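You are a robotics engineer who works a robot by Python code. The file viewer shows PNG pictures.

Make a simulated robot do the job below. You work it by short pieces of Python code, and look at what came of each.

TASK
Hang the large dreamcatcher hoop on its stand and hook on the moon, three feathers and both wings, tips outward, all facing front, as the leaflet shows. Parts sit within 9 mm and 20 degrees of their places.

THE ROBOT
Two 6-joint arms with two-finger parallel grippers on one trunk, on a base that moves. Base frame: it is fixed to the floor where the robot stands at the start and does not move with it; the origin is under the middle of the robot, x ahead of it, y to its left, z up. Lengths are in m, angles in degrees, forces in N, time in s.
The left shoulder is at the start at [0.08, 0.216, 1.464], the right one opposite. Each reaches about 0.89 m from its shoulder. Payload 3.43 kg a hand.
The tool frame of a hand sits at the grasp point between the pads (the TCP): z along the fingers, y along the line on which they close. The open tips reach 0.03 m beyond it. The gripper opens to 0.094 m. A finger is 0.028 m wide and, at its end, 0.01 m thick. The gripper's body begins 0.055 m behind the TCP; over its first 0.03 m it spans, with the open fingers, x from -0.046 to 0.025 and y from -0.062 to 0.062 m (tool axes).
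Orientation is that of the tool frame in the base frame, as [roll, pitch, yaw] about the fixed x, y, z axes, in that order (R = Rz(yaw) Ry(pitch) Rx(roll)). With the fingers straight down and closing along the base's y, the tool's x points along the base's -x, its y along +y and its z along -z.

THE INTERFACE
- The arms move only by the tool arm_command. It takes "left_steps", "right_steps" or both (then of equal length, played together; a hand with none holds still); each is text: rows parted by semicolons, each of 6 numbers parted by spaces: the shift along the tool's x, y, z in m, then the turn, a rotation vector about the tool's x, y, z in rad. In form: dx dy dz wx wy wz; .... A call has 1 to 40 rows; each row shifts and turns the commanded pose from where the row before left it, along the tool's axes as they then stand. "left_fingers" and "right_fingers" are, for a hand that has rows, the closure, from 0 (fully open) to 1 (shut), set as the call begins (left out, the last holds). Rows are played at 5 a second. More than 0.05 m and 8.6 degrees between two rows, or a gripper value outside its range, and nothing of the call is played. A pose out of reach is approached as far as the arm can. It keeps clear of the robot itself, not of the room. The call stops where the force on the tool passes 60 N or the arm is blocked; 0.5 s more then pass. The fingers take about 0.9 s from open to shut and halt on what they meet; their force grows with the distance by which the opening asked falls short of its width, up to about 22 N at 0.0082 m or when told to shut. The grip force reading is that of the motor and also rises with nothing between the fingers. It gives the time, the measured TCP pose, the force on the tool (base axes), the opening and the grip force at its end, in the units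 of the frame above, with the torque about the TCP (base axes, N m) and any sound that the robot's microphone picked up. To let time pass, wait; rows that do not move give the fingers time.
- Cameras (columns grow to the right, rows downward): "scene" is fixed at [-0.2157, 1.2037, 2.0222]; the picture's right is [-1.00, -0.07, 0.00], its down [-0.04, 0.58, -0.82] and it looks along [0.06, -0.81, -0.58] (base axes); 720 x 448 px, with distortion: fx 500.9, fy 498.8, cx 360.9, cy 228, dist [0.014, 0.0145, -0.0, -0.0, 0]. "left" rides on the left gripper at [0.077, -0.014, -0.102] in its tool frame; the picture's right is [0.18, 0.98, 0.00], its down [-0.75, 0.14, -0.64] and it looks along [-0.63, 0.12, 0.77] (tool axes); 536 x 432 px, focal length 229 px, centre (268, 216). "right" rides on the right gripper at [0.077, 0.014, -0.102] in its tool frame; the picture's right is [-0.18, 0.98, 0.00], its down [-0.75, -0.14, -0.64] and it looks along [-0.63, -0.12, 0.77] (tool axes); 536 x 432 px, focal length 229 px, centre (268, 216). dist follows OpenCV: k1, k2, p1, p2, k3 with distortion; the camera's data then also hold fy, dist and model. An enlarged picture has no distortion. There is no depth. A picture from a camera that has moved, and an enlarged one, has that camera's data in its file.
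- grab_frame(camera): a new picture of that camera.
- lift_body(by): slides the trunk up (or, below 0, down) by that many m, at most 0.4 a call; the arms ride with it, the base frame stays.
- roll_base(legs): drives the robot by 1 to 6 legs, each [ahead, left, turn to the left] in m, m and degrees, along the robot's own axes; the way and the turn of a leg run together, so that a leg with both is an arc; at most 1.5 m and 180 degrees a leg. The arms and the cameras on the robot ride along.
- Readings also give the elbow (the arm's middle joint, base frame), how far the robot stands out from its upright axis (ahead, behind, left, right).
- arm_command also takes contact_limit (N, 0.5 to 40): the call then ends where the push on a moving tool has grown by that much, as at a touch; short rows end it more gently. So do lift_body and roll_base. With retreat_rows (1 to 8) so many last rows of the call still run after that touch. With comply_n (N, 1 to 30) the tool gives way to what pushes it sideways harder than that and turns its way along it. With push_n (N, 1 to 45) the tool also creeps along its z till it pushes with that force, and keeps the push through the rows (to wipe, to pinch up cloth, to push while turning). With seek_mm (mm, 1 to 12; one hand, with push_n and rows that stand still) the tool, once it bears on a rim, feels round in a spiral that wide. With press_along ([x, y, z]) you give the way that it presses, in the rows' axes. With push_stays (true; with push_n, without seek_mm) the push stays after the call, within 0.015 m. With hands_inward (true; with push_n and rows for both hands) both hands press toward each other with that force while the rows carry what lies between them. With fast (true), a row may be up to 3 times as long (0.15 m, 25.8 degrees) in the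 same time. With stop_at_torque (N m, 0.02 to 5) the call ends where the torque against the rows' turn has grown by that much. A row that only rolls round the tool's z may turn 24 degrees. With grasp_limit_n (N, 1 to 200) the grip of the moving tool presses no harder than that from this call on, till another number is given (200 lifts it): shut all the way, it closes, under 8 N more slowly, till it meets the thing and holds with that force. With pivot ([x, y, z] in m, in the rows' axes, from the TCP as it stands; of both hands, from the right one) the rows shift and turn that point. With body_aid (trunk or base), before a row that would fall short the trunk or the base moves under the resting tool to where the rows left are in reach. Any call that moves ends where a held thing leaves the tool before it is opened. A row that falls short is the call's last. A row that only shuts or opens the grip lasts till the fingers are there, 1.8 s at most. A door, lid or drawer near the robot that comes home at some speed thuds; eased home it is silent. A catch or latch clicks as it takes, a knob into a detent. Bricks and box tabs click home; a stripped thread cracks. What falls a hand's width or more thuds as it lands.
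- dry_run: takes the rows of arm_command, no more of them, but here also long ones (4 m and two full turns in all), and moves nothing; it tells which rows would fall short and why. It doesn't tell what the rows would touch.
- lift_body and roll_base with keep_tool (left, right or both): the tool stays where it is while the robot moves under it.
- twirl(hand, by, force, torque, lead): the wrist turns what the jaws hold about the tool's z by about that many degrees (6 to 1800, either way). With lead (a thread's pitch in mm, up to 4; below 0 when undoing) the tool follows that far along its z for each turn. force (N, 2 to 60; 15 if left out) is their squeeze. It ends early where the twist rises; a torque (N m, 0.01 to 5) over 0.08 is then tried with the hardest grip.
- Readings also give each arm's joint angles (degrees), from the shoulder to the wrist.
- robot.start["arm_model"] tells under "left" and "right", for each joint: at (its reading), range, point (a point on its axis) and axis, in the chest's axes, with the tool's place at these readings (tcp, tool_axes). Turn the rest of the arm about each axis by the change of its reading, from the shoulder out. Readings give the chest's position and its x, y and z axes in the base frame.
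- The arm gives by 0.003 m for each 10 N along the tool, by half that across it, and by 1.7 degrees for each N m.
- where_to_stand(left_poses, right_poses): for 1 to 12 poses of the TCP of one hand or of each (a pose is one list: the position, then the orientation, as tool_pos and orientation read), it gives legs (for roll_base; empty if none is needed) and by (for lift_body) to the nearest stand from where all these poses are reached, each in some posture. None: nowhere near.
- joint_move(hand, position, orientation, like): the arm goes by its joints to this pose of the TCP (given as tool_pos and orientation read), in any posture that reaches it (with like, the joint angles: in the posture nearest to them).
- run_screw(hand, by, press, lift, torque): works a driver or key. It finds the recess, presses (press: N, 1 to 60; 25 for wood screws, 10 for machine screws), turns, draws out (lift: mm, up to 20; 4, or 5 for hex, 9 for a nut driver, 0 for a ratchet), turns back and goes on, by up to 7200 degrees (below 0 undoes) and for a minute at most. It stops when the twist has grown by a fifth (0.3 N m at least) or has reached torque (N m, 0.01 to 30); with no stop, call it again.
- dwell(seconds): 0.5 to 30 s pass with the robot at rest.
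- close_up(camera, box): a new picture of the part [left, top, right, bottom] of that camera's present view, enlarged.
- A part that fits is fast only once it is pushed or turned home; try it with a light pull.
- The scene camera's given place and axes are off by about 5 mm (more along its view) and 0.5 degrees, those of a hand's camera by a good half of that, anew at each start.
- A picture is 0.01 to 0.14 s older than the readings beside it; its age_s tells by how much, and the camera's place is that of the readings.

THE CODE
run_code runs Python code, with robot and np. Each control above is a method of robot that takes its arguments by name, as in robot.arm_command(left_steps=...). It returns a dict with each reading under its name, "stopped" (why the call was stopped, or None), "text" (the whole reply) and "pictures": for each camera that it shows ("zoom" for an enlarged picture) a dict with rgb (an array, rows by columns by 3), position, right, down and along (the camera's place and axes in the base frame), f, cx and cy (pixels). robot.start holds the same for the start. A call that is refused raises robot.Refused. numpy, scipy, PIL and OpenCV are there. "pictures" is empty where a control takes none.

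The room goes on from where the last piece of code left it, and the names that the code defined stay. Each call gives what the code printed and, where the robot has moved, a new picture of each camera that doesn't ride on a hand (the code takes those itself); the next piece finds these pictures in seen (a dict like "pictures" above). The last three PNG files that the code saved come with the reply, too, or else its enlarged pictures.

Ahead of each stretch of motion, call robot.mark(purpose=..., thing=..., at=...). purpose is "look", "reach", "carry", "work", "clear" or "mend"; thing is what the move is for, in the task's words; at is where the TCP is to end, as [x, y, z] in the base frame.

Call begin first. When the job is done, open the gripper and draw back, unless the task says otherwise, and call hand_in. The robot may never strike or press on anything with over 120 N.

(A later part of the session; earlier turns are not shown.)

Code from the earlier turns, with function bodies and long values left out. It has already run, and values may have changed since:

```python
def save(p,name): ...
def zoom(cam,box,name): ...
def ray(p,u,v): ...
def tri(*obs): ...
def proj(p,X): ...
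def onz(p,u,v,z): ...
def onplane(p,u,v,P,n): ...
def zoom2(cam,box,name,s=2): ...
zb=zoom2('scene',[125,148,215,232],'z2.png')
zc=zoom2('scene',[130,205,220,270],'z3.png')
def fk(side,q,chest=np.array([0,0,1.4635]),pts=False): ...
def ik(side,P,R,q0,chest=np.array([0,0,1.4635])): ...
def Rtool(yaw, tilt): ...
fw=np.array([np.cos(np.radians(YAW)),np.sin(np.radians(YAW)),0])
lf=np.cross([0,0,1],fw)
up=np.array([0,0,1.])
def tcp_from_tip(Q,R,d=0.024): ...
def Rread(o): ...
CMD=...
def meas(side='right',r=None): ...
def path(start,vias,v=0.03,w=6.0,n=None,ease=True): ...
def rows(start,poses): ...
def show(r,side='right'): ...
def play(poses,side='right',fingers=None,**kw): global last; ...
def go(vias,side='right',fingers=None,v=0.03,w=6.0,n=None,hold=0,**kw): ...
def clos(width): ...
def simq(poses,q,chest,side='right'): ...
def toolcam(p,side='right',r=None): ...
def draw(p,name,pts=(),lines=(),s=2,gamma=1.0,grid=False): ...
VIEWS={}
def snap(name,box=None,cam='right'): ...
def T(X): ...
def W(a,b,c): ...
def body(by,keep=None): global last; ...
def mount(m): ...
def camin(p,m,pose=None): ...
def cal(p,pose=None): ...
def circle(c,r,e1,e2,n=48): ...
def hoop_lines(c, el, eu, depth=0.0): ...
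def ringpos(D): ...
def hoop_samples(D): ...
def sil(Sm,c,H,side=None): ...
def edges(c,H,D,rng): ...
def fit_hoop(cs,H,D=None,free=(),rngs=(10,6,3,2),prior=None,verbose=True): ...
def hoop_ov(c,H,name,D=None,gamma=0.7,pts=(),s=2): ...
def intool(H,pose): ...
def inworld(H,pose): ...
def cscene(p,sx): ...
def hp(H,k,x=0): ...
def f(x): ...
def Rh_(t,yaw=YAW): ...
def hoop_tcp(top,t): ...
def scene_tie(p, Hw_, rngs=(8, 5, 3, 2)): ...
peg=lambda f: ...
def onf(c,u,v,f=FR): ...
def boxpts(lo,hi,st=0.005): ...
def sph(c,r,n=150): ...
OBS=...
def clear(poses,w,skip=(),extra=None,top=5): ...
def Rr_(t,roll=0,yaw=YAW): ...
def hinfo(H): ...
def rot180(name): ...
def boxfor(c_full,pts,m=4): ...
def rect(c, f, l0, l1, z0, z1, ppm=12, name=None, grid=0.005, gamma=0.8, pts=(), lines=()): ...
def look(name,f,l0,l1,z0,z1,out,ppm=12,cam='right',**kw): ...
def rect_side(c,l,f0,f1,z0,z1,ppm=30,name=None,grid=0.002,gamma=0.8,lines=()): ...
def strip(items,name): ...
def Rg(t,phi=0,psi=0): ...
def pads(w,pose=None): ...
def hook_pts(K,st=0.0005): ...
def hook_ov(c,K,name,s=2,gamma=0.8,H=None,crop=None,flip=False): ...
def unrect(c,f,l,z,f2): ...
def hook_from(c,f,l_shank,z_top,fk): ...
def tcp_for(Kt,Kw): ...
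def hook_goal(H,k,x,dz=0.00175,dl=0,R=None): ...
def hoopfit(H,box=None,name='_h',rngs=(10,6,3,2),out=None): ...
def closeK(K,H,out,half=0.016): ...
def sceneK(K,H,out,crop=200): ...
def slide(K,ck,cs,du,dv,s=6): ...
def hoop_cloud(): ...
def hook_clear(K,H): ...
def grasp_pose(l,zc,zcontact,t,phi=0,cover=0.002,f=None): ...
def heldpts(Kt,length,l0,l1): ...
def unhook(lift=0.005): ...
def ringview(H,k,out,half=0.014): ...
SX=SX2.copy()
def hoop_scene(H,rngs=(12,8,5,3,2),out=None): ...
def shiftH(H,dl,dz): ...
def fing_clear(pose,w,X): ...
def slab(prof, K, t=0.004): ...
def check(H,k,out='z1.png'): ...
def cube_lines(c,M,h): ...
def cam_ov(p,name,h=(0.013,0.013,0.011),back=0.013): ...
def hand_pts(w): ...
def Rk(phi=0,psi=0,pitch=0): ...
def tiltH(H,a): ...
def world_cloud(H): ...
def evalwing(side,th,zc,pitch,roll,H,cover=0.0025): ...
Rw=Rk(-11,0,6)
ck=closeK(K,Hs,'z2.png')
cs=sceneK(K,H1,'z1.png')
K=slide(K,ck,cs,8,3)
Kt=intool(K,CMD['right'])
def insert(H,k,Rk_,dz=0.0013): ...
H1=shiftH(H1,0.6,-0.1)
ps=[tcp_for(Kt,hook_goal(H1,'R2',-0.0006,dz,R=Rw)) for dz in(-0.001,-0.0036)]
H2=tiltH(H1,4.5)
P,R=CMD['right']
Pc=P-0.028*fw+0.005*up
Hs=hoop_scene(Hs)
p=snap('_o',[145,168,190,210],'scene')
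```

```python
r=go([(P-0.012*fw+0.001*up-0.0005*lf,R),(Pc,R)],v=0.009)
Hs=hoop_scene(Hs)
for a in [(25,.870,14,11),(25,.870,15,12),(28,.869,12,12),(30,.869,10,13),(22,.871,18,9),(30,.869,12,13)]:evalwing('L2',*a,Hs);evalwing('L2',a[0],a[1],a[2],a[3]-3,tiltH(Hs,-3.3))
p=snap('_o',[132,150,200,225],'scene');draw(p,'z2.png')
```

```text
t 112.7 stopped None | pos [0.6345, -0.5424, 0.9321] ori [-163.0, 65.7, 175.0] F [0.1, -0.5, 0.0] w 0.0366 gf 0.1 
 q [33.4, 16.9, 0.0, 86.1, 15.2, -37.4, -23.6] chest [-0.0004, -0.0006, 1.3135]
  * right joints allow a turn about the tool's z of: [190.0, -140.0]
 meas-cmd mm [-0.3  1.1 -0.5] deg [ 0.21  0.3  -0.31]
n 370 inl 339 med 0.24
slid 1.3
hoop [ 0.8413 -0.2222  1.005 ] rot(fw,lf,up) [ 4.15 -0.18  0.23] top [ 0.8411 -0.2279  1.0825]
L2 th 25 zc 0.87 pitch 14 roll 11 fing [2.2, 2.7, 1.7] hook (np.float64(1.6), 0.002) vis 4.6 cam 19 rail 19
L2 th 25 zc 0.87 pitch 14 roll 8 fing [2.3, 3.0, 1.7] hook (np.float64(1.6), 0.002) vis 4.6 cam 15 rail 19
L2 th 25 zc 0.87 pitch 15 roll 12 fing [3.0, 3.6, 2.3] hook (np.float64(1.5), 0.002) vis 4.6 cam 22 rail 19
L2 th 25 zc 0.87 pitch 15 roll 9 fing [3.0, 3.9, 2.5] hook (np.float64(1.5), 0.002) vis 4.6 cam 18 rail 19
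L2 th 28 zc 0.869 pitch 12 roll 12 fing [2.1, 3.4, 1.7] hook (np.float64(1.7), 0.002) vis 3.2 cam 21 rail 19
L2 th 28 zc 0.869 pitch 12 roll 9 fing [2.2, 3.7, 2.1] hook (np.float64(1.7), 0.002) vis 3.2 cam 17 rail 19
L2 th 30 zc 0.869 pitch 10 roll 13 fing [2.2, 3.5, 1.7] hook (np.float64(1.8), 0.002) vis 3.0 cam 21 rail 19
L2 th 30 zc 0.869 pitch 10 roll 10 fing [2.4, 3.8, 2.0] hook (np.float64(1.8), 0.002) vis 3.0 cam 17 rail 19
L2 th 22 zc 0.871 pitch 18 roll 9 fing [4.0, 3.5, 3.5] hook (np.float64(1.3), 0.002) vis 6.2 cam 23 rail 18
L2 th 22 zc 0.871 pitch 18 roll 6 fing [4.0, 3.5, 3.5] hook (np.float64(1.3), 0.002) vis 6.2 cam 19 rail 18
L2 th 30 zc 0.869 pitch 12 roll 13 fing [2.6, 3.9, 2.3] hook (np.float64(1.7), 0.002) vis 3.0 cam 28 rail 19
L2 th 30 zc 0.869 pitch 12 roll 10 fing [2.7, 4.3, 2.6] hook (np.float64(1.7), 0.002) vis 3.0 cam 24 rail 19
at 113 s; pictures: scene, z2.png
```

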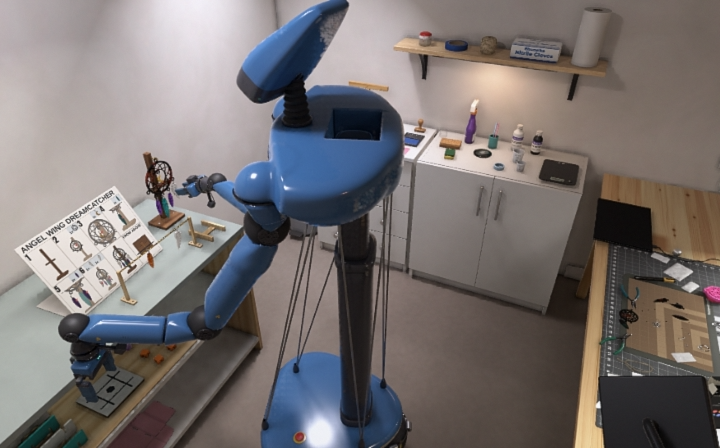

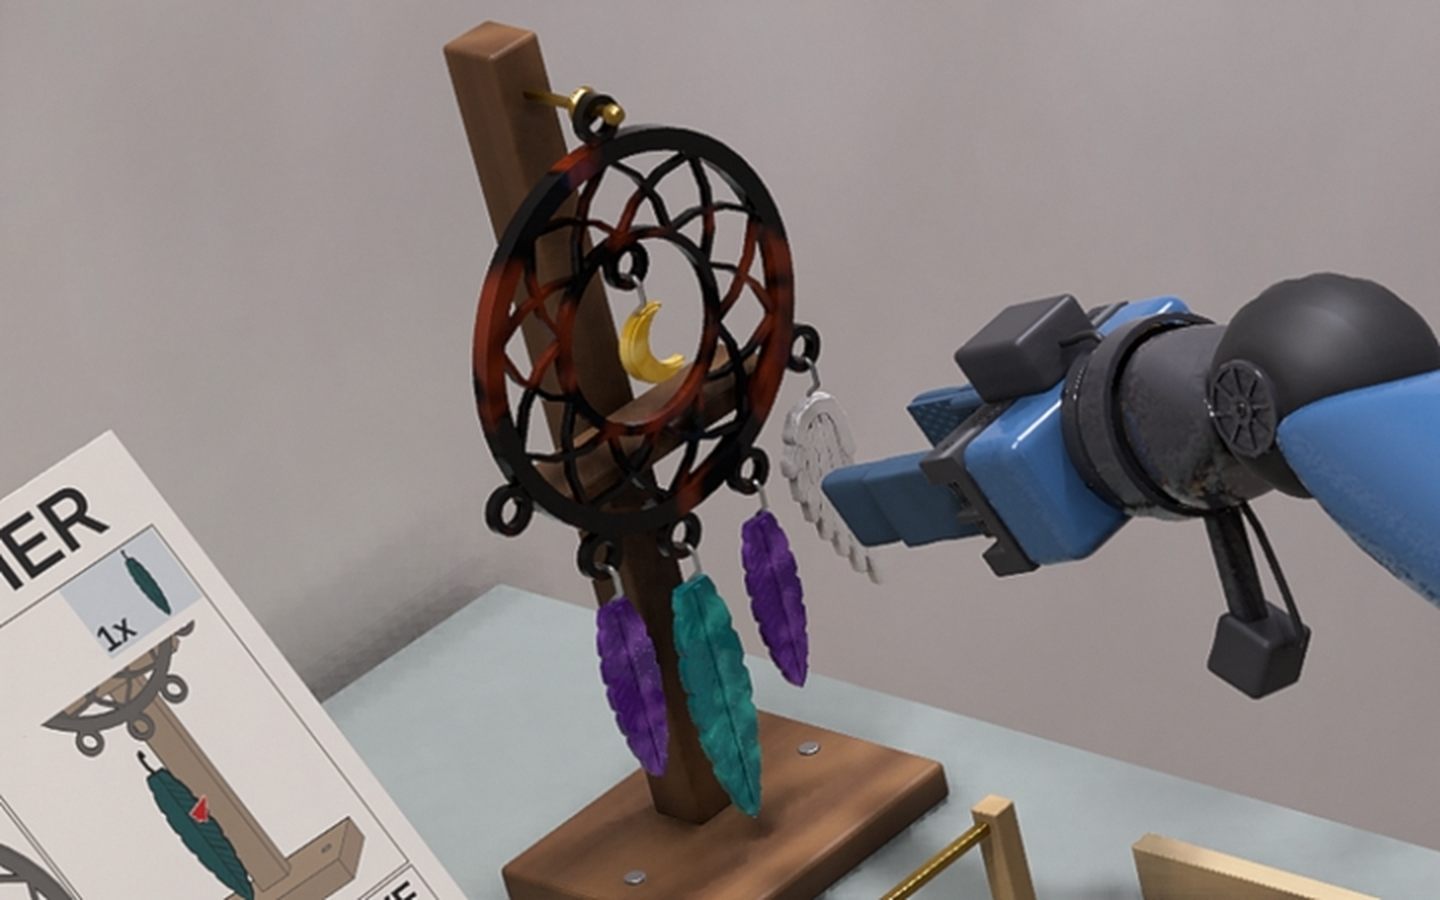

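```python
F2=0.6447
Gw=grasp_pose(-0.0655,0.871,0.880,30,cover=0.0032,f=F2);pre=(Gw[0]-0.022*fw+0.003*up,Gw[1]);R=Gw[1]
OBS['tealH']=([0.838,-0.305,0.808],[0.845,-0.170,0.96])
vias=[(W(0.70,-0.275,0.955),Rg(25,-4)),(W(0.612,-0.205,0.955),Rg(28,-1)),(W(0.575,-0.115,0.92),R),(W(0.582,-0.071,0.892),R),pre]
ps=path(CMD['right'],vias,v=0.030);clear(ps,0.042,top=6);print(len(ps))
d=robot.dry_run(right_steps=rows(CMD['right'],ps+[Gw]))['text'];print(d)
```

```text
clear: [(('fing', 'w1'), np.float64(10.8), 16), (('fing', 'postR'), np.float64(19.3), 9), (('fing', 'tealH'), np.float64(24.5), 0), (('fing', 'hoop'), np.float64(24.6), 0), (('fing', 'rail'), np.float64(25.7), 16), (('fing', 'bar'), np.float64(36.6), 0)]
17
every row is in reach
at 113 s; pictures: scene
```

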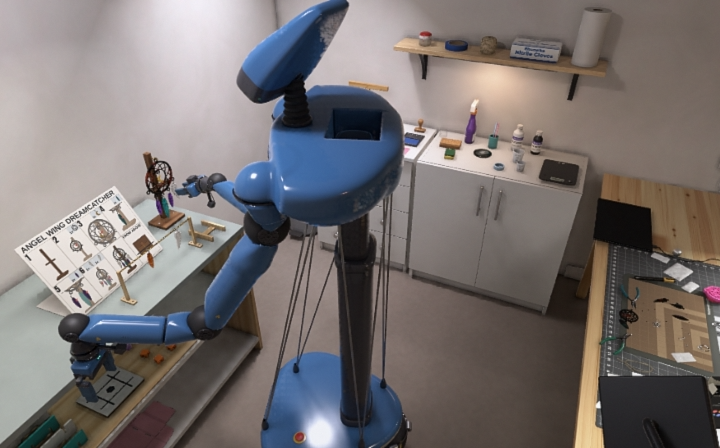

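```python
robot.mark(purpose='reach',thing='left wing',at=Gw[0].tolist())
r=play(ps+[ps[-1]],fingers=clos(0.042))
cv0=look('v0',F2,-0.10,-0.03,0.81,0.925,'z1.png',ppm=9,lines=pads(0.042))
```

```text
t 116.7 stopped None | pos [0.5353, -0.2685, 0.8911] ori [-180.0, 60.0, 159.9] F [1.1, 1.1, -0.8] w 0.0425 gf 0.0 
 q [-1.7, -10.3, 0.0, 114.7, -25.2, -49.1, 28.4] chest [-0.0005, -0.0007, 1.3135]
  * right joints allow a turn about the tool's z of: [140.0, -200.0]
 meas-cmd mm [-0.2 -0.6  1.2] deg [0.  0.  0.2]
at 117 s; pictures: scene, z1.png
```

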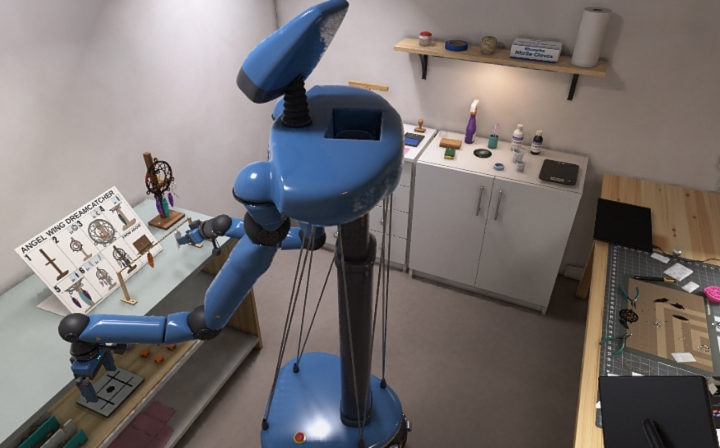

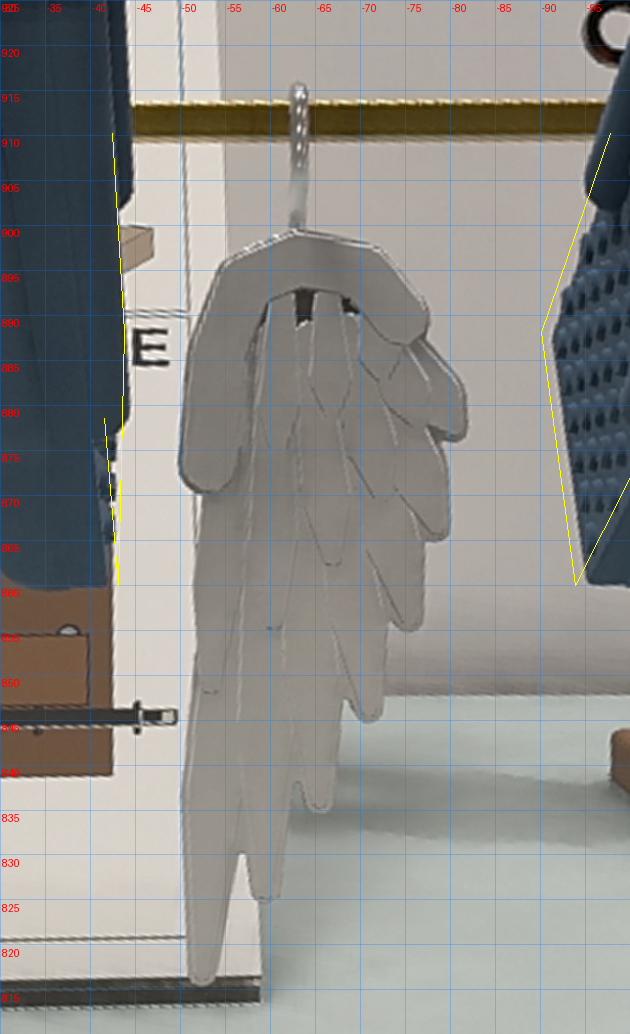

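```python
Gw=grasp_pose(-0.0656,0.870,0.8775,30,cover=0.003,f=F2)
r=go([Gw],v=0.008,hold=1)
cv1=look('v1',F2,-0.096,-0.036,0.85,0.922,'/tmp/t/c.bmp',ppm=12,lines=pads(0.042))
r=play([Gw]*4,fingers=1.0,grasp_limit_n=12)
cv2_=look('v2',F2,-0.096,-0.036,0.85,0.922,'/tmp/t/b.bmp',ppm=12,lines=pads(r['right_gripper_width']))
strip(['/tmp/t/c.bmp','/tmp/t/b.bmp'],'z1.png')
cv3=look('v3',F2,-0.10,-0.03,0.81,0.925,'z2.png',ppm=9)
```

```text
t 117.8 stopped None | pos [0.5568, -0.2758, 0.8854] ori [-180.0, 60.0, 159.9] F [0.3, 0.7, 0.2] w 0.0425 gf 0.1 
 q [-0.1, -7.0, 0.0, 110.7, -23.9, -47.8, 26.9] chest [-0.0003, -0.0006, 1.3135]
  * right joints allow a turn about the tool's z of: [140.0, -200.0]
 meas-cmd mm [ 0.2  0.  -0.2] deg [-0.   0.   0.2]
t 119.6 stopped None | pos [0.5566, -0.2754, 0.8857] ori [-179.9, 60.2, 160.0] F [0.1, 0.2, -0.4] w 0.0311 gf 10.4 
 q [-0.2, -7.0, 0.0, 110.7, -24.0, -47.8, 27.1] chest [-0.0004, -0.0006, 1.3135]
  * right joints allow a turn about the tool's z of: [140.0, -200.0]
 meas-cmd mm [0.  0.4 0.1] deg [-0.12 -0.17  0.21]
at 120 s; pictures: scene, z1.png, z2.png
```

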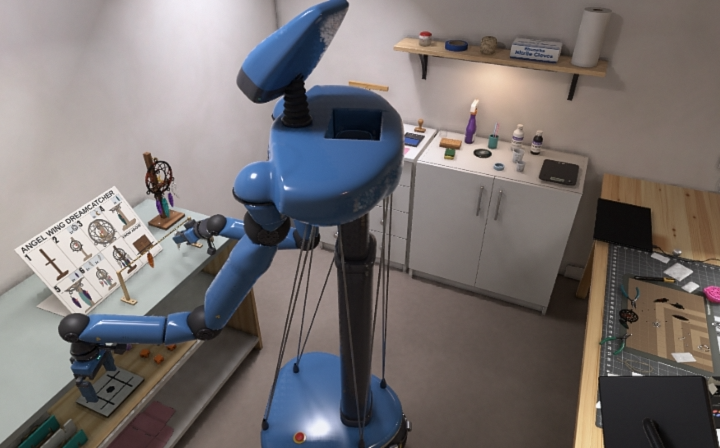

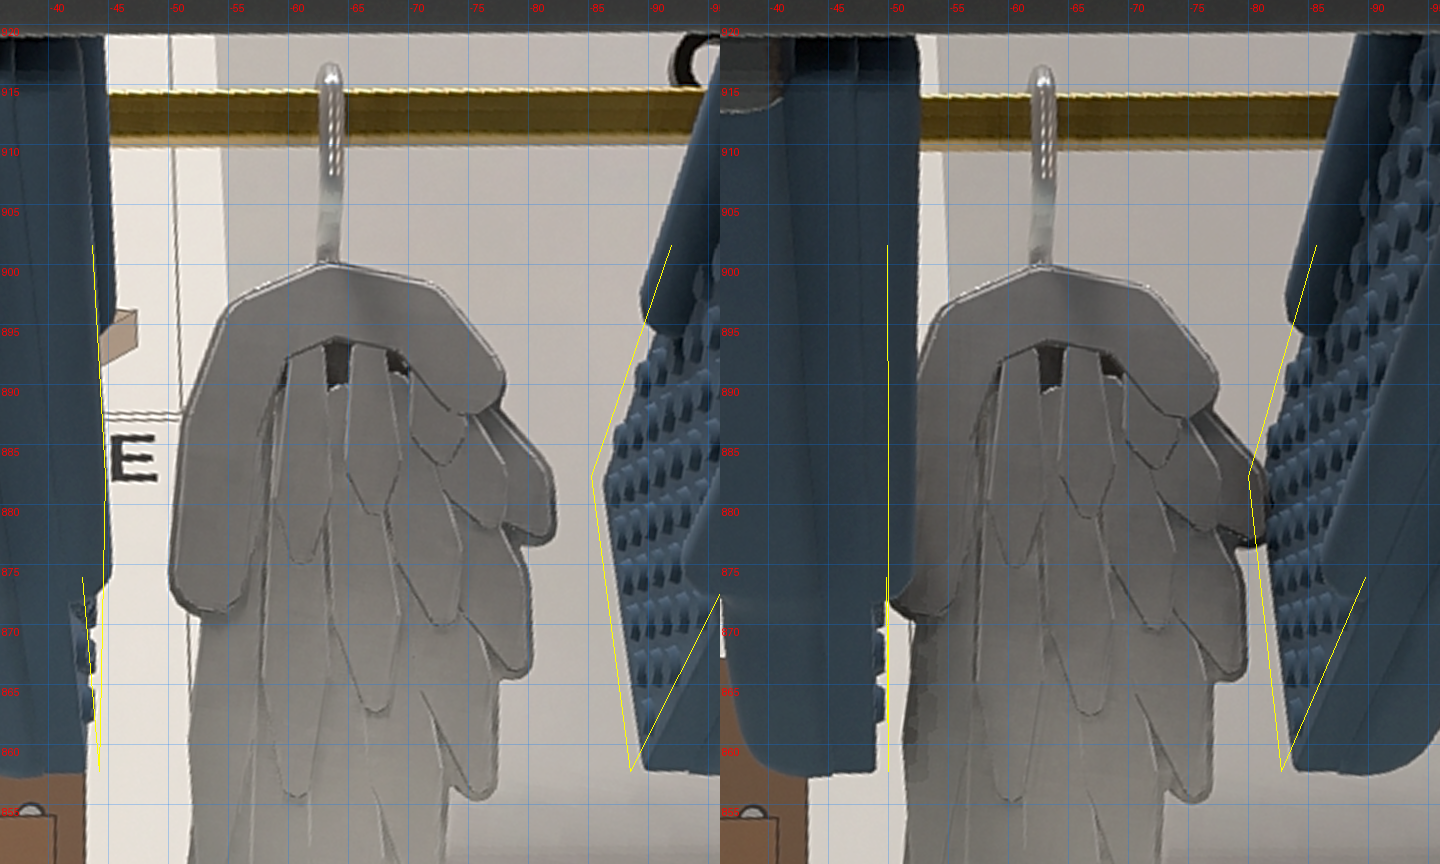

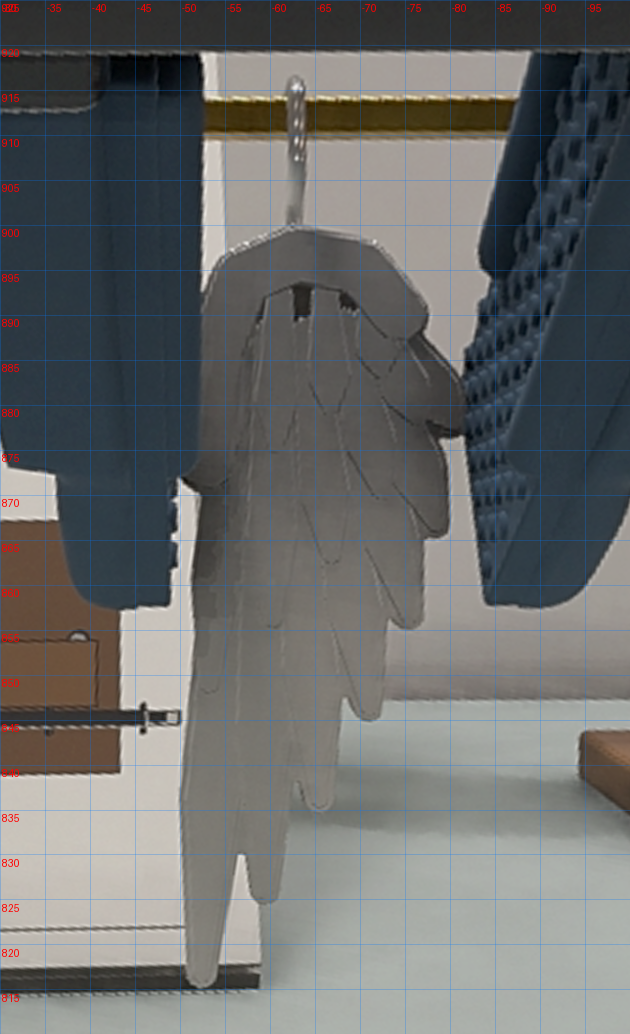

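```python
K=hook_from(cv2_,F2,-0.06295,0.9166,F2);K=(K[0]-0.0001*up,K[1]);print(T(K[0]),'rail top',T(unrect(cv2_,F2,-0.063,0.9142,F2-0.002)));Kt=intool(K,CMD['right'])
OBS.pop('w1');uh=unhook(0.005);R=uh[-1][1]
Hs=hoop_scene(Hs);X=world_cloud(Hs)
for roll,pitch in[(13,10),(14,10),(15,10),(14,12)]:
    Rw=Rk(roll,0,pitch)
    print(roll,pitch,[(fing_clear(tcp_for(Kt,hook_goal(Hs,'L2',x,dz,R=Rw)),0.0311,X)[1],float(hook_clear(hook_goal(Hs,'L2',x,dz,R=Rw),Hs))) for x,dz in[(-.004,.0018),(-.001,.0018),(-.0003,-.001),(-.0003,-.0035)]])
H0_=tiltH(Hs,-4.1);X0=world_cloud(H0_)
for roll,pitch in[(9,8),(10,8),(10,9),(11,8)]:
    G=tcp_for(Kt,hook_goal(H0_,'L2',0,-.004,R=Rk(roll,0,pitch)));print(roll,pitch,[fing_clear(G,w,X0)[1] for w in(.0311,.0365,.039)]);clear([G,(G[0]-0.012*fw+0.002*up,G[1])],0.036,skip=('hoop','tealH','bar','stpost'),top=2)
Rw=Rk(14,0,10)
end=tcp_for(Kt,hook_goal(Hs,'L2',-0.020,0.0018,R=Rw));print(T(end[0]))
vias=[(W(0.585,-0.075,0.897),R),(W(0.573,-0.15,0.925),R),(W(0.625,-0.212,0.958),Rg(33,2)),(W(0.71,-0.198,0.975),Rg(38,8)),(W(0.765,-0.158,0.966),end[1]),end]
ps=uh+path(uh[-1],vias,v=0.027);clear(ps[4:],0.0311,extra=heldpts(Kt,0.085,-.019,.014),top=8);print(len(ps))
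print(robot.dry_run(right_steps=rows(CMD['right'],ps))['text'])
```

```text
[ 0.6447 -0.0626  0.9145] rail top [ 0.6427 -0.0628  0.9136]
n 366 inl 333 med 0.24
slid 1.4
hoop [ 0.8413 -0.2222  1.005 ] rot(fw,lf,up) [ 4.16 -0.17  0.24] top [ 0.8411 -0.2279  1.0825]
13 10 [(2.4, 1.6), (1.3, 1.8), (1.4, 0.8), (2.1, 0.1)]
14 10 [(2.9, 1.6), (1.9, 1.8), (2.0, 0.8), (2.7, 0.1)]
15 10 [(3.5, 1.6), (2.5, 1.8), (2.7, 0.9), (3.3, 0.1)]
14 12 [(3.7, 1.5), (2.2, 1.6), (2.4, 0.7), (3.2, 0.0)]
9 8 [2.0, 0.2, -0.2]
clear: [(('cam', 'postR'), np.float64(10.9), 0), (('body', 'leaflet'), np.float64(15.6), 0)]
10 8 [2.7, 0.9, 0.2]
clear: [(('cam', 'postR'), np.float64(10.9), 0), (('body', 'leaflet'), np.float64(16.2), 0)]
10 9 [2.8, 1.1, 0.5]
clear: [(('cam', 'postR'), np.float64(14.0), 0), (('body', 'leaflet'), np.float64(16.1), 0)]
11 8 [3.3, 1.5, 0.8]
clear: [(('cam', 'postR'), np.float64(10.8), 0), (('body', 'leaflet'), np.float64(16.8), 0)]
[ 0.7895 -0.1484  0.9515]
clear: [(('held', 'rail'), np.float64(11.5), 0), (('fing', 'hoop'), np.float64(16.5), 19), (('fing', 'tealH'), np.float64(16.5), 19), (('held', 'hoop'), np.float64(16.7), 19), (('held', 'tealH'), np.float64(17.2), 19), (('fing', 'rail'), np.float64(21.2), 0), (('held', 'leaflet'), np.float64(23.5), 19), (('fing', 'leaflet'), np.float64(23.8), 19)]
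24
every row is in reach
at 120 s; pictures: scene, 302_zoom.png
```

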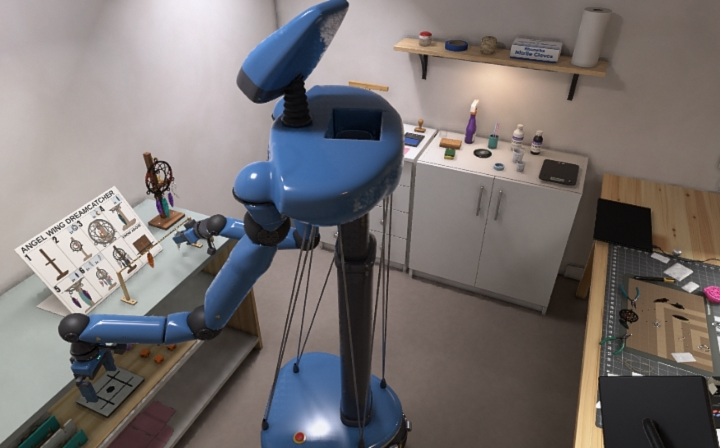

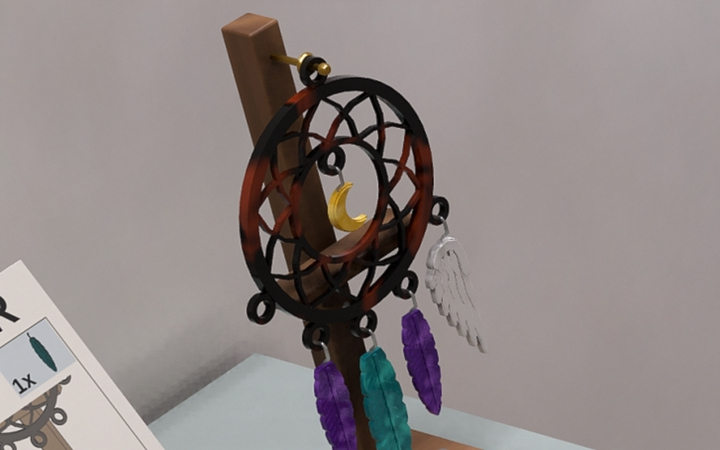

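```python
cm0=cal(VIEWS['m0'])
a,e=tri((cscene(zc,SX),553/2,615/2),(cm0,347/2,133/2));print(T(a),e)
b,e=tri((cscene(zb,SX),133/2,405/2),(cm0,492/2,450/2));print(T(b),e)
```

```text
[ 0.7431 -0.0618  0.781 ] [0.0003, 0.0003]
[ 0.8935 -0.0549  1.0433] [0.0011, 0.0011]
at 120 s; pictures: none, as the robot has not moved
```

```python
OBS['leaflet']=([0.74,-0.064,0.779],[0.95,0.36,1.045])
Rw=Rk(15,0,10)
end=tcp_for(Kt,hook_goal(Hs,'L2',-0.020,0.0018,R=Rw))
vias=[(W(0.585,-0.075,0.897),R),(W(0.573,-0.15,0.925),R),(W(0.625,-0.212,0.958),Rg(33,2)),(W(0.71,-0.198,0.972),Rg(38,8)),(W(0.765,-0.158,0.963),end[1]),end]
ps=uh+path(uh[-1],vias,v=0.027);clear(ps[4:],0.0311,extra=heldpts(Kt,0.085,-.019,.014),top=8)
robot.mark(purpose='carry',thing='left wing',at=tcp_for(Kt,hook_goal(H0_,'L2',0,-0.004,R=Rk(11,0,9)))[0].tolist())
r=play(ps+[ps[-1]])
Hs=hoop_scene(Hs);cr=ringview(Hs,'L2','z1.png')
K=inworld(Kt,CMD['right']);ck=closeK(K,Hs,'z2.png')
```

```text
clear: [(('held', 'rail'), np.float64(11.5), 0), (('fing', 'hoop'), np.float64(16.5), 18), (('fing', 'tealH'), np.float64(16.5), 18), (('held', 'hoop'), np.float64(16.7), 18), (('held', 'tealH'), np.float64(17.3), 18), (('fing', 'rail'), np.float64(21.2), 0), (('fing', 'postR'), np.float64(25.0), 7), (('held', 'bar'), np.float64(25.9), 18)]
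t 124.7 stopped None | pos [0.6895, -0.4121, 0.9517] ori [157.4, 48.0, 142.6] F [-0.9, -0.5, -0.5] w 0.0311 gf 10.3 
 q [21.1, 22.6, 0.0, 89.6, 11.5, -61.6, 5.6] chest [-0.0003, -0.0007, 1.3135]
  * right joints allow a turn about the tool's z of: [160.0, -170.0]
 meas-cmd mm [0.4 0.5 0.1] deg [-0.18 -0.21  0.02]
n 266 inl 234 med 0.24
slid 1.9
hoop [ 0.8412 -0.2222  1.005 ] rot(fw,lf,up) [ 4.2  -0.11  0.25] top [ 0.8411 -0.2279  1.0825]
at 125 s; pictures: scene, z1.png, z2.png
```

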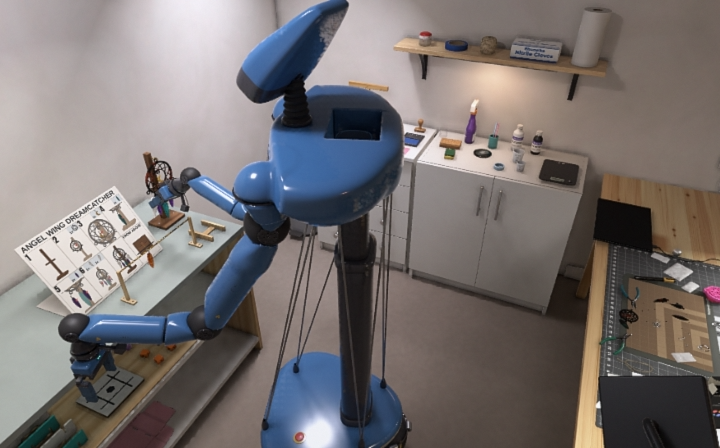

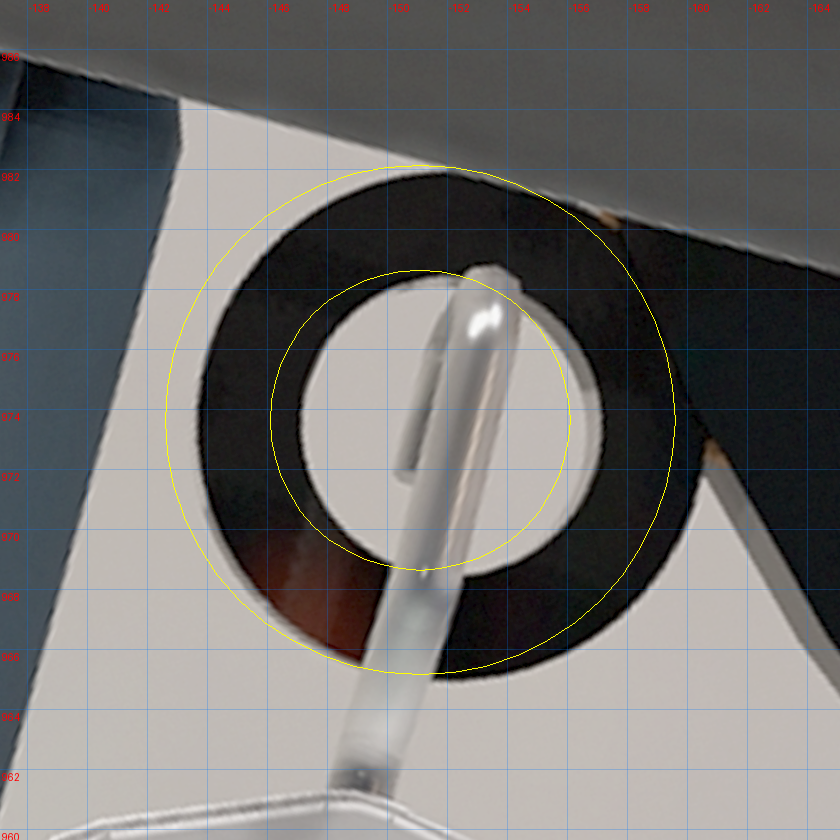

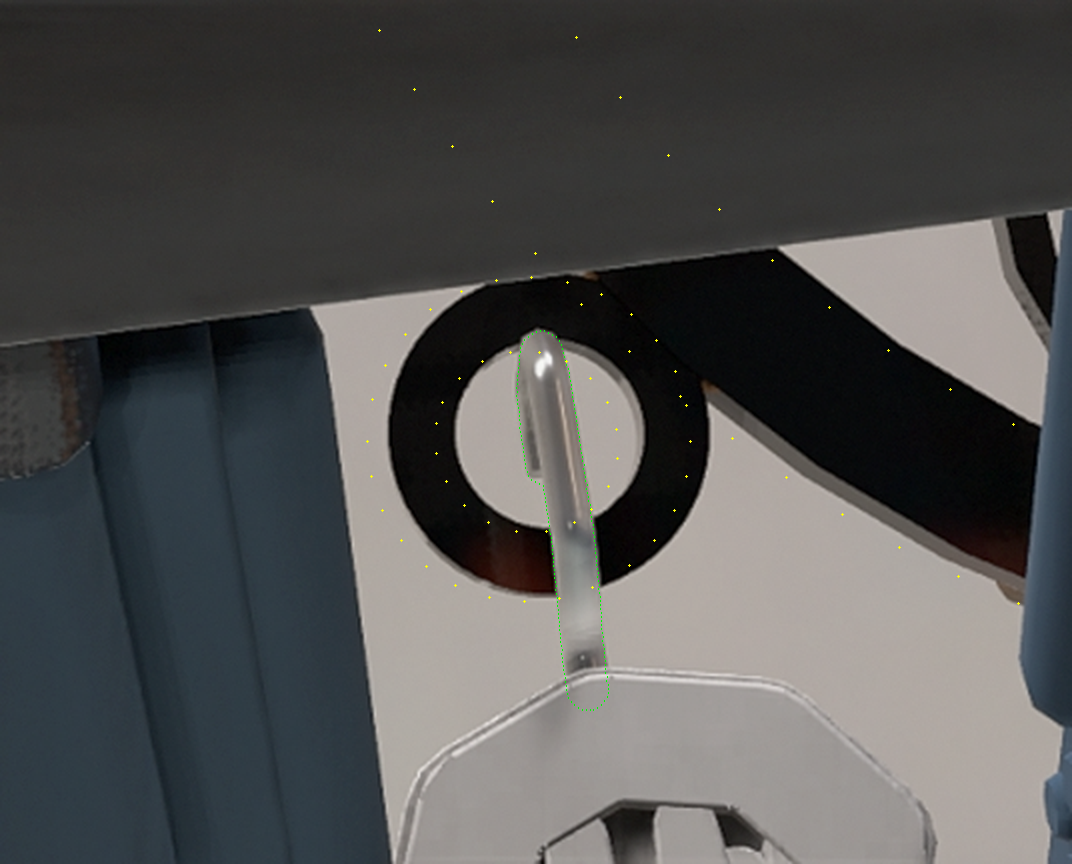

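```python
H1=shiftH(Hs,-1.05,-0.2)
print('hook rel ring mm',T(K[0]-hp(H1,'L2'))*1000)
cs=sceneK(K,H1,'z1.png',crop=240)
```

```text
hook rel ring mm [-19.876    0.9785   1.9247]
tie [-0.86 -0.26  0.29] 237 215
at 125 s; pictures: z1.png
```

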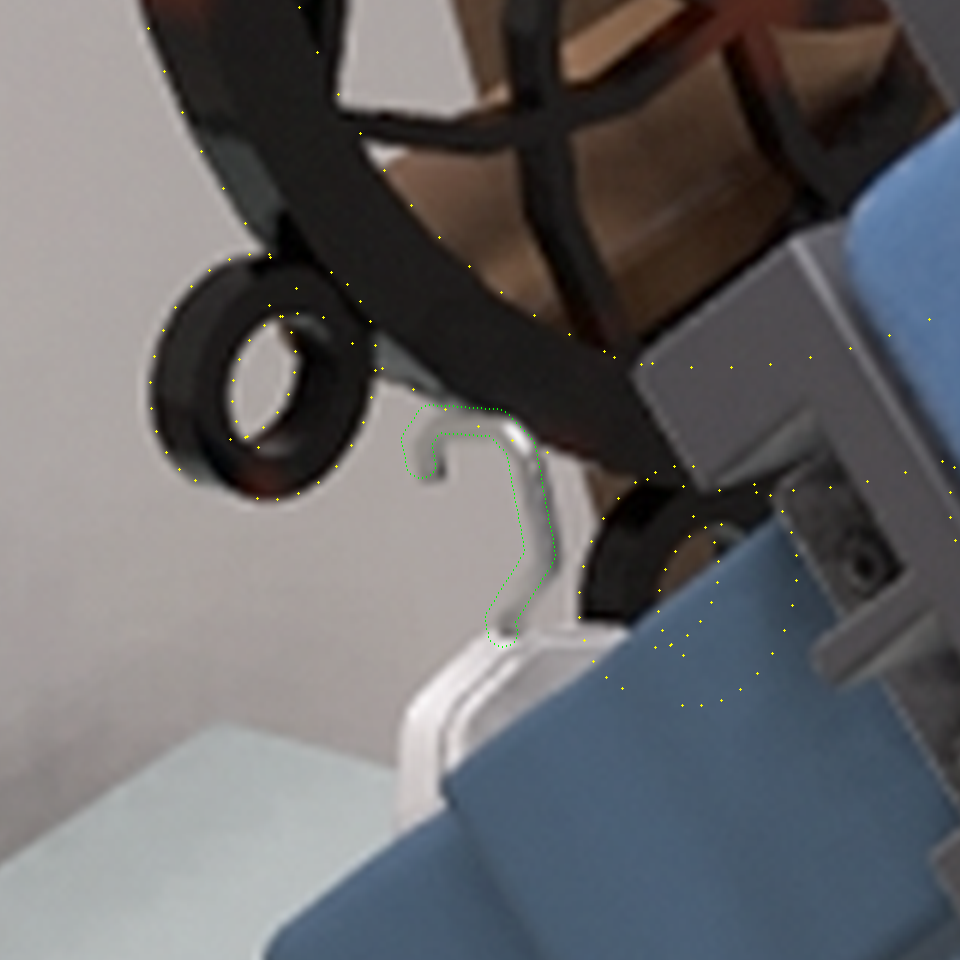

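```python
K=slide(K,ck,cs,7,2);Kt=intool(K,CMD['right'])
for dz in(.0012,.0016,.002):print(dz,[float(hook_clear(hook_goal(H1,'L2',x,dz,R=Rw),H1)) for x in(-.008,-.006,-.004,-.002,-.0007)],fing_clear(tcp_for(Kt,hook_goal(H1,'L2',-.0007,dz,R=Rw)),0.0311,world_cloud(H1)))
r=insert(H1,'L2',Rw,0.0016);Hs=hoop_scene(Hs);check(H1,'L2')
c_=look('_f',0.841,-0.21,-0.11,0.875,0.985,'z2.png',ppm=8,grid=0.01)
```

```text
slide mm -0.65 g [-10.0982  -4.5529] res px [ 0.4332 -0.9607]
0.0012 [1.7, 1.0, 1.0, 1.0, 1.4] [18.8, 2.2]
0.0016 [2.0, 1.3, 1.4, 1.4, 1.8] [18.5, 2.3]
0.002 [2.3, 1.7, 1.7, 1.7, 1.7] [18.3, 2.3]
t 126.3 stopped None | pos [0.7083, -0.4192, 0.9517] ori [157.5, 47.8, 142.5] F [0.8, 0.2, -0.8] w 0.0311 gf 10.6 
 q [21.1, 25.9, 0.0, 84.4, 11.7, -59.8, 5.2] chest [-0.0002, -0.0007, 1.3135]
  * right joints allow a turn about the tool's z of: [160.0, -170.0]
 meas-cmd mm [0.9 1.3 0.4] deg [-0.11 -0.01 -0.15]
n 231 inl 204 med 0.24
slid 1.4
hoop [ 0.8413 -0.2222  1.005 ] rot(fw,lf,up) [ 4.17 -0.17  0.24] top [ 0.8411 -0.2279  1.0825]
tie [-0.88 -0.27  0.29] 215 194
at 126 s; pictures: scene, z1.png, z2.png
```

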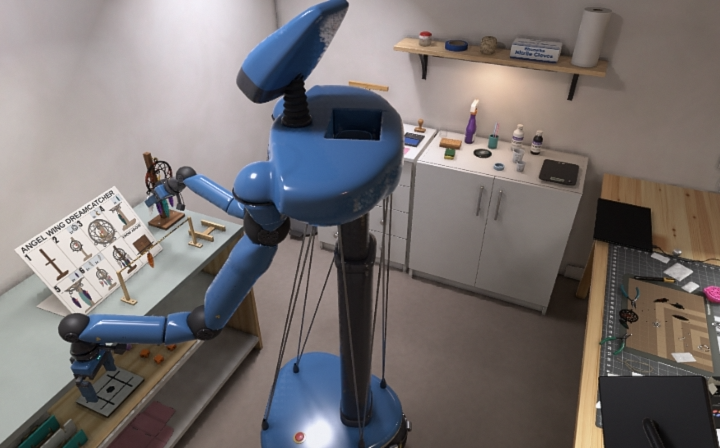

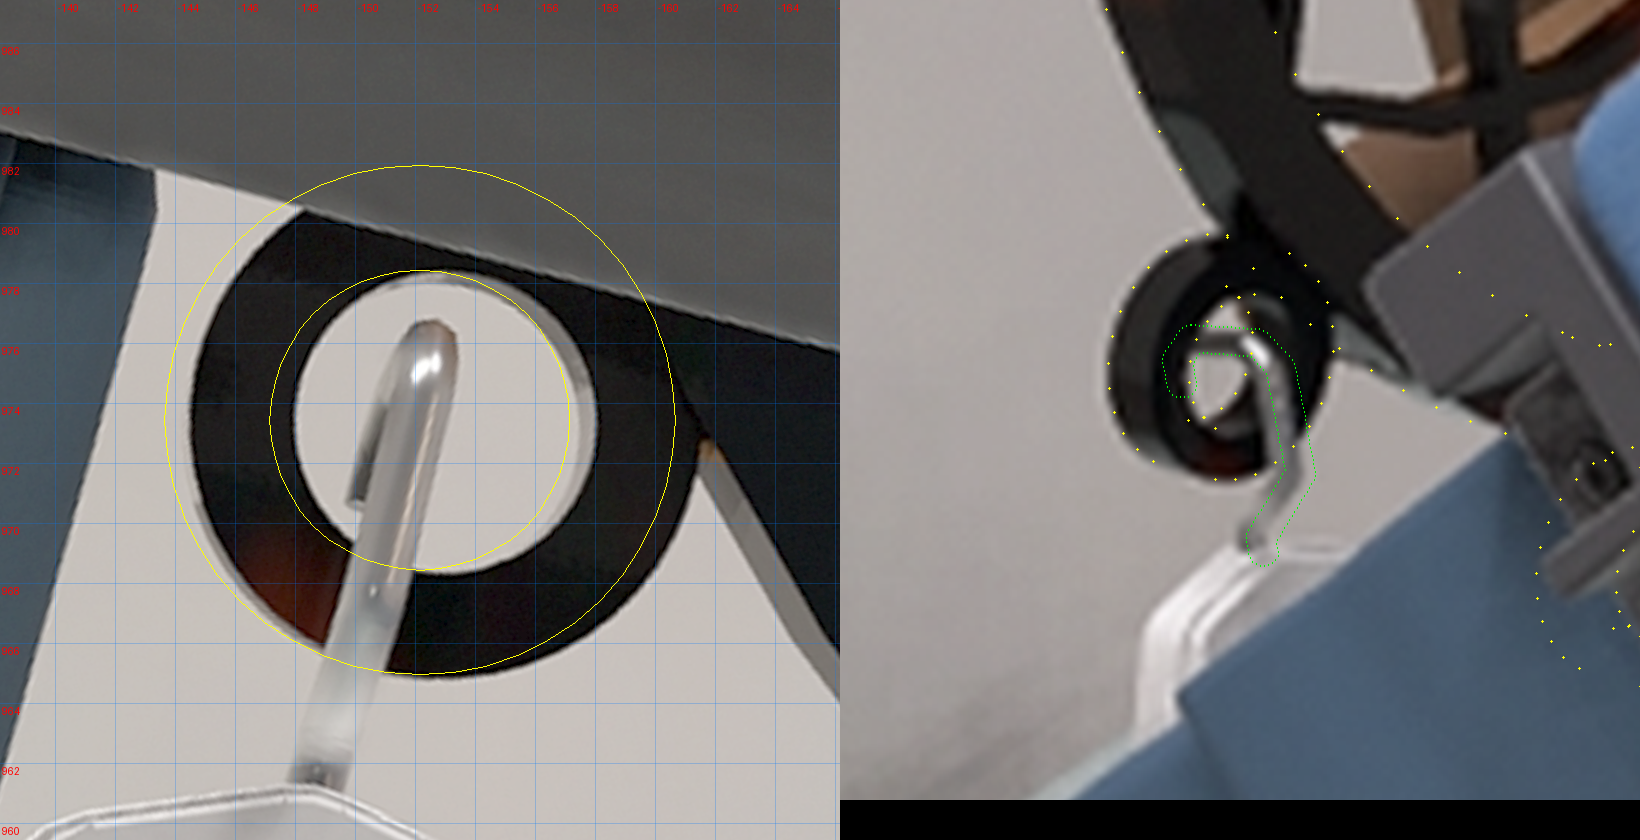

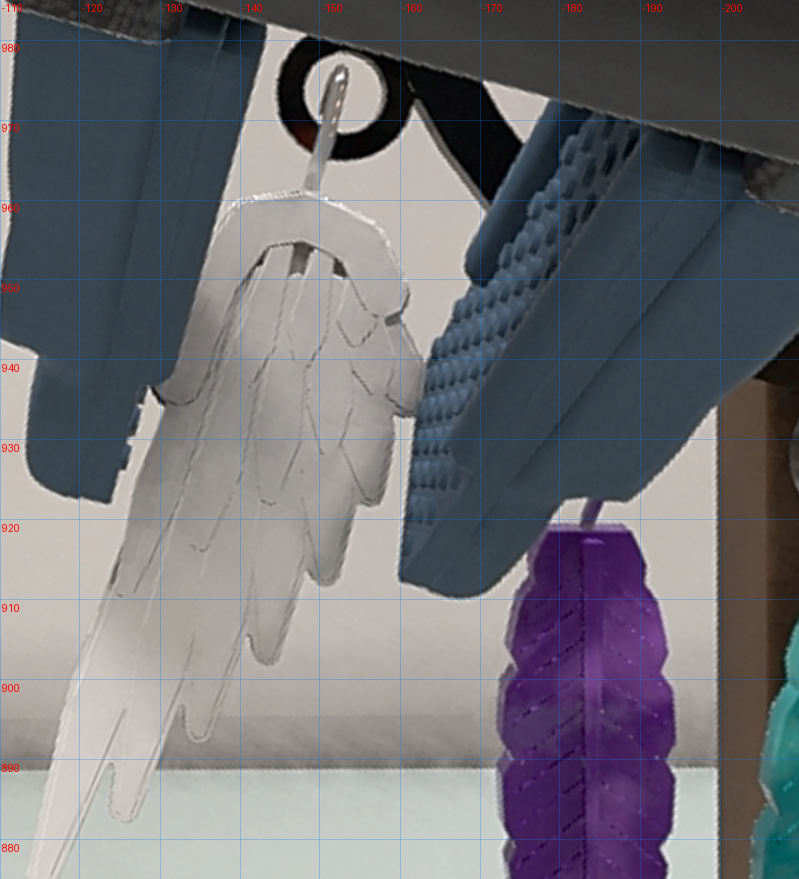

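```python
H1=shiftH(H1,-0.7,-0.05)
ps=[tcp_for(Kt,hook_goal(H1,'L2',-0.0004,dz,R=Rw)) for dz in(-0.001,-0.0034)]
for s_ in (0.2,0.45,0.7,0.9,1.0):
    ps.append(tcp_for(Kt,hook_goal(tiltH(H1,-4.15*s_),'L2',-0.0003,-0.0037,R=Rk(15-4*s_,0,10-1*s_))))
clear(ps,0.037,skip=('hoop','tealH','bar','stpost'),top=2)
r=play(ps+[ps[-1]])
Hs=hoop_scene(tiltH(Hs,-4.15));H2=tiltH(H1,-4.15);check(H2,'L2')
c_=look('_f',0.841,-0.215,-0.115,0.865,0.975,'z2.png',ppm=8,grid=0.01)
```

```text
clear: [(('cam', 'postR'), np.float64(14.7), 6), (('cam', 'rail'), np.float64(23.0), 6)]
t 128.0 stopped None | pos [0.7046, -0.4302, 0.9393] ori [162.8, 49.4, 146.4] F [-0.1, 0.4, -0.8] w 0.0311 gf 10.8 
 q [21.4, 25.4, 0.0, 82.9, 9.4, -57.6, 2.8] chest [-0.0002, -0.0007, 1.3135]
  * right joints allow a turn about the tool's z of: [170.0, -170.0]
 meas-cmd mm [ 0.1  0.5 -0.7] deg [ 0.19  0.25 -0.01]
n 259 inl 230 med 0.25
slid -0.7
hoop [ 0.841  -0.2277  1.0047] rot(fw,lf,up) [ 0.2  -0.03  0.43] top [ 0.8409 -0.228   1.0824]
tie [-1.32 -0.55  0.63] 234 206
at 128 s; pictures: scene, z1.png, z2.png
```

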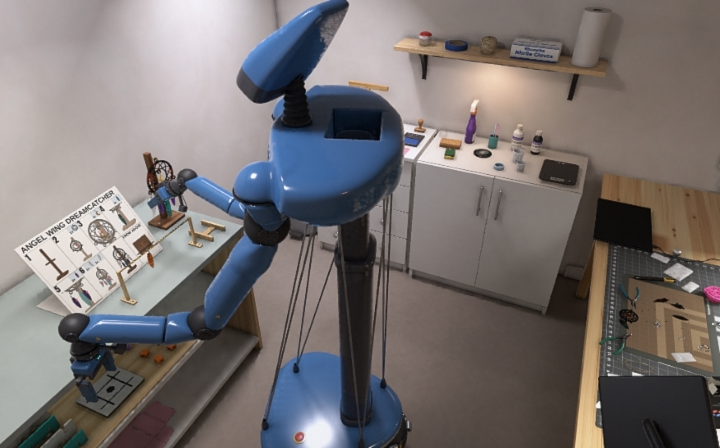

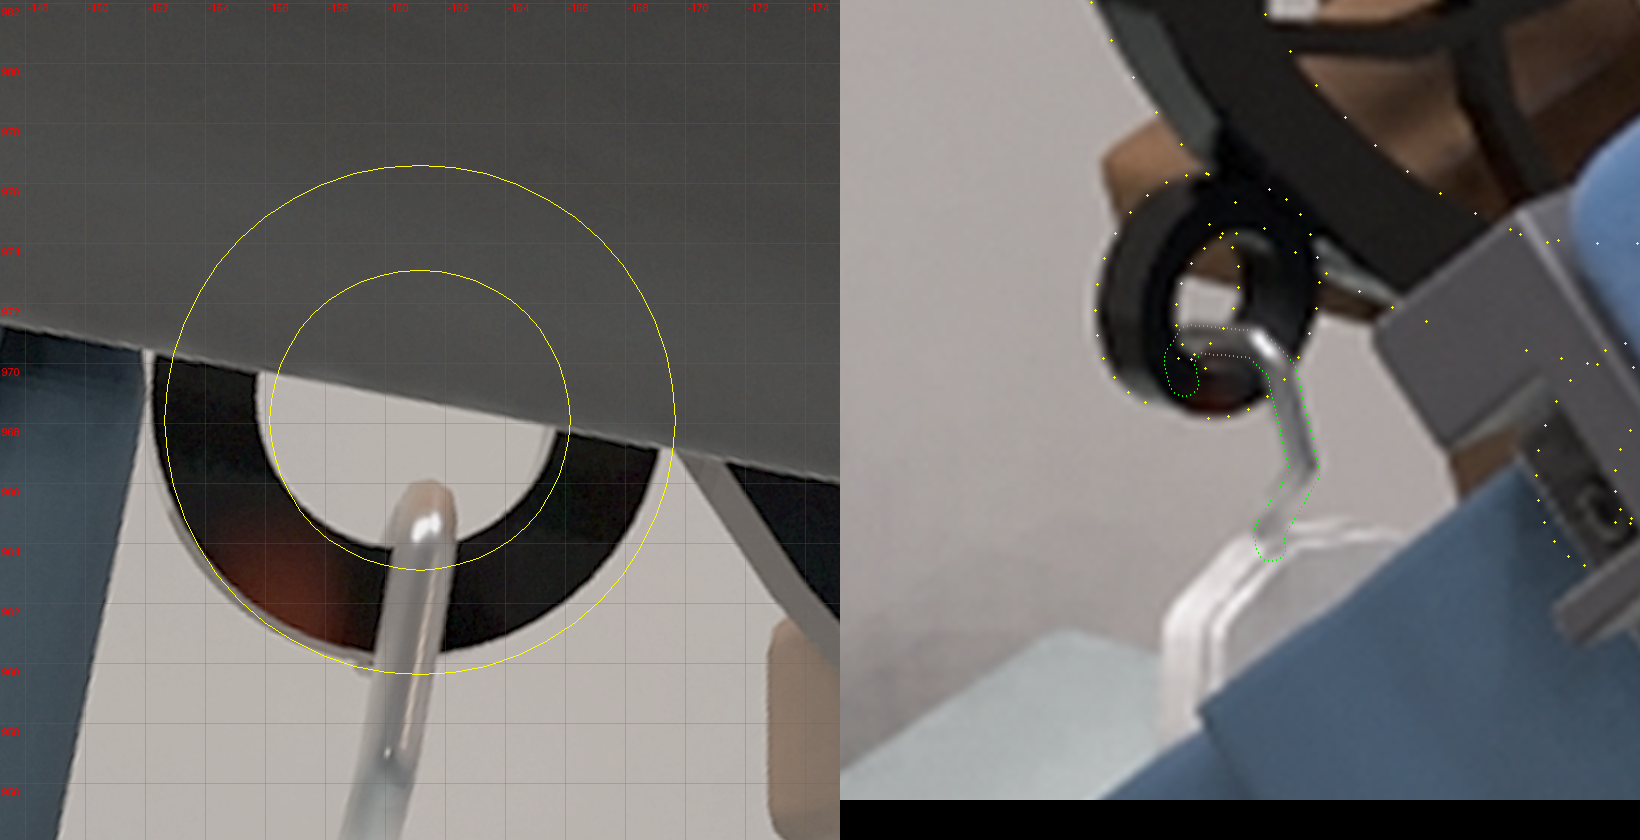

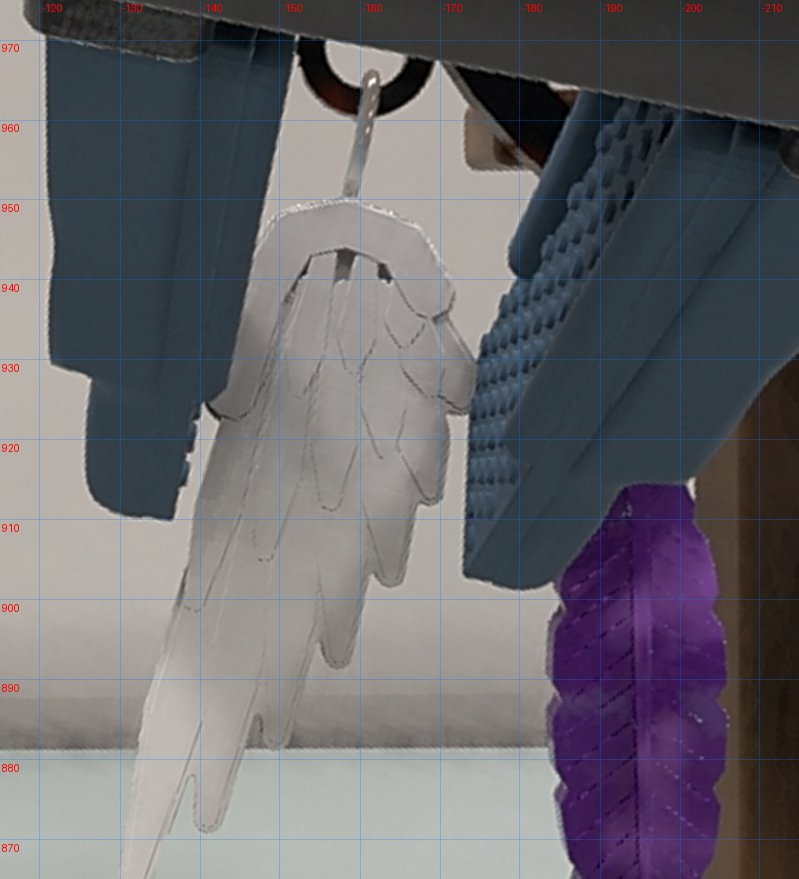

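```python
P,R=CMD['right']
Pend=W(0.66,-0.222,1.005)
robot.mark(purpose='clear',thing='left wing',at=Pend.tolist())
r=play([CMD['right']]*4,fingers=clos(0.0362))
Hs=hoop_scene(Hs)
c_=look('_f',0.841,-0.215,-0.115,0.855,0.975,'z1.png',ppm=8,grid=0.01)
p=snap('_o',[135,175,180,217],'scene');draw(p,'z2.png')
```

```text
t 129.2 stopped None | pos [0.7051, -0.4308, 0.94] ori [162.8, 49.4, 146.4] F [0.4, 0.2, 0.7] w 0.0365 gf 0.1 
 q [21.4, 25.4, 0.0, 83.1, 9.4, -57.8, 2.8] chest [-0.0002, -0.0007, 1.3135]
  * right joints allow a turn about the tool's z of: [170.0, -170.0]
 meas-cmd mm [ 0.6 -0.1 -0. ] deg [ 0.19  0.25 -0.01]
n 256 inl 225 med 0.24
slid 0.5
hoop [ 0.8411 -0.2267  1.0047] rot(fw,lf,up) [ 0.97 -0.12  0.24] top [ 0.8409 -0.228   1.0824]
at 129 s; pictures: scene, z1.png, z2.png
```

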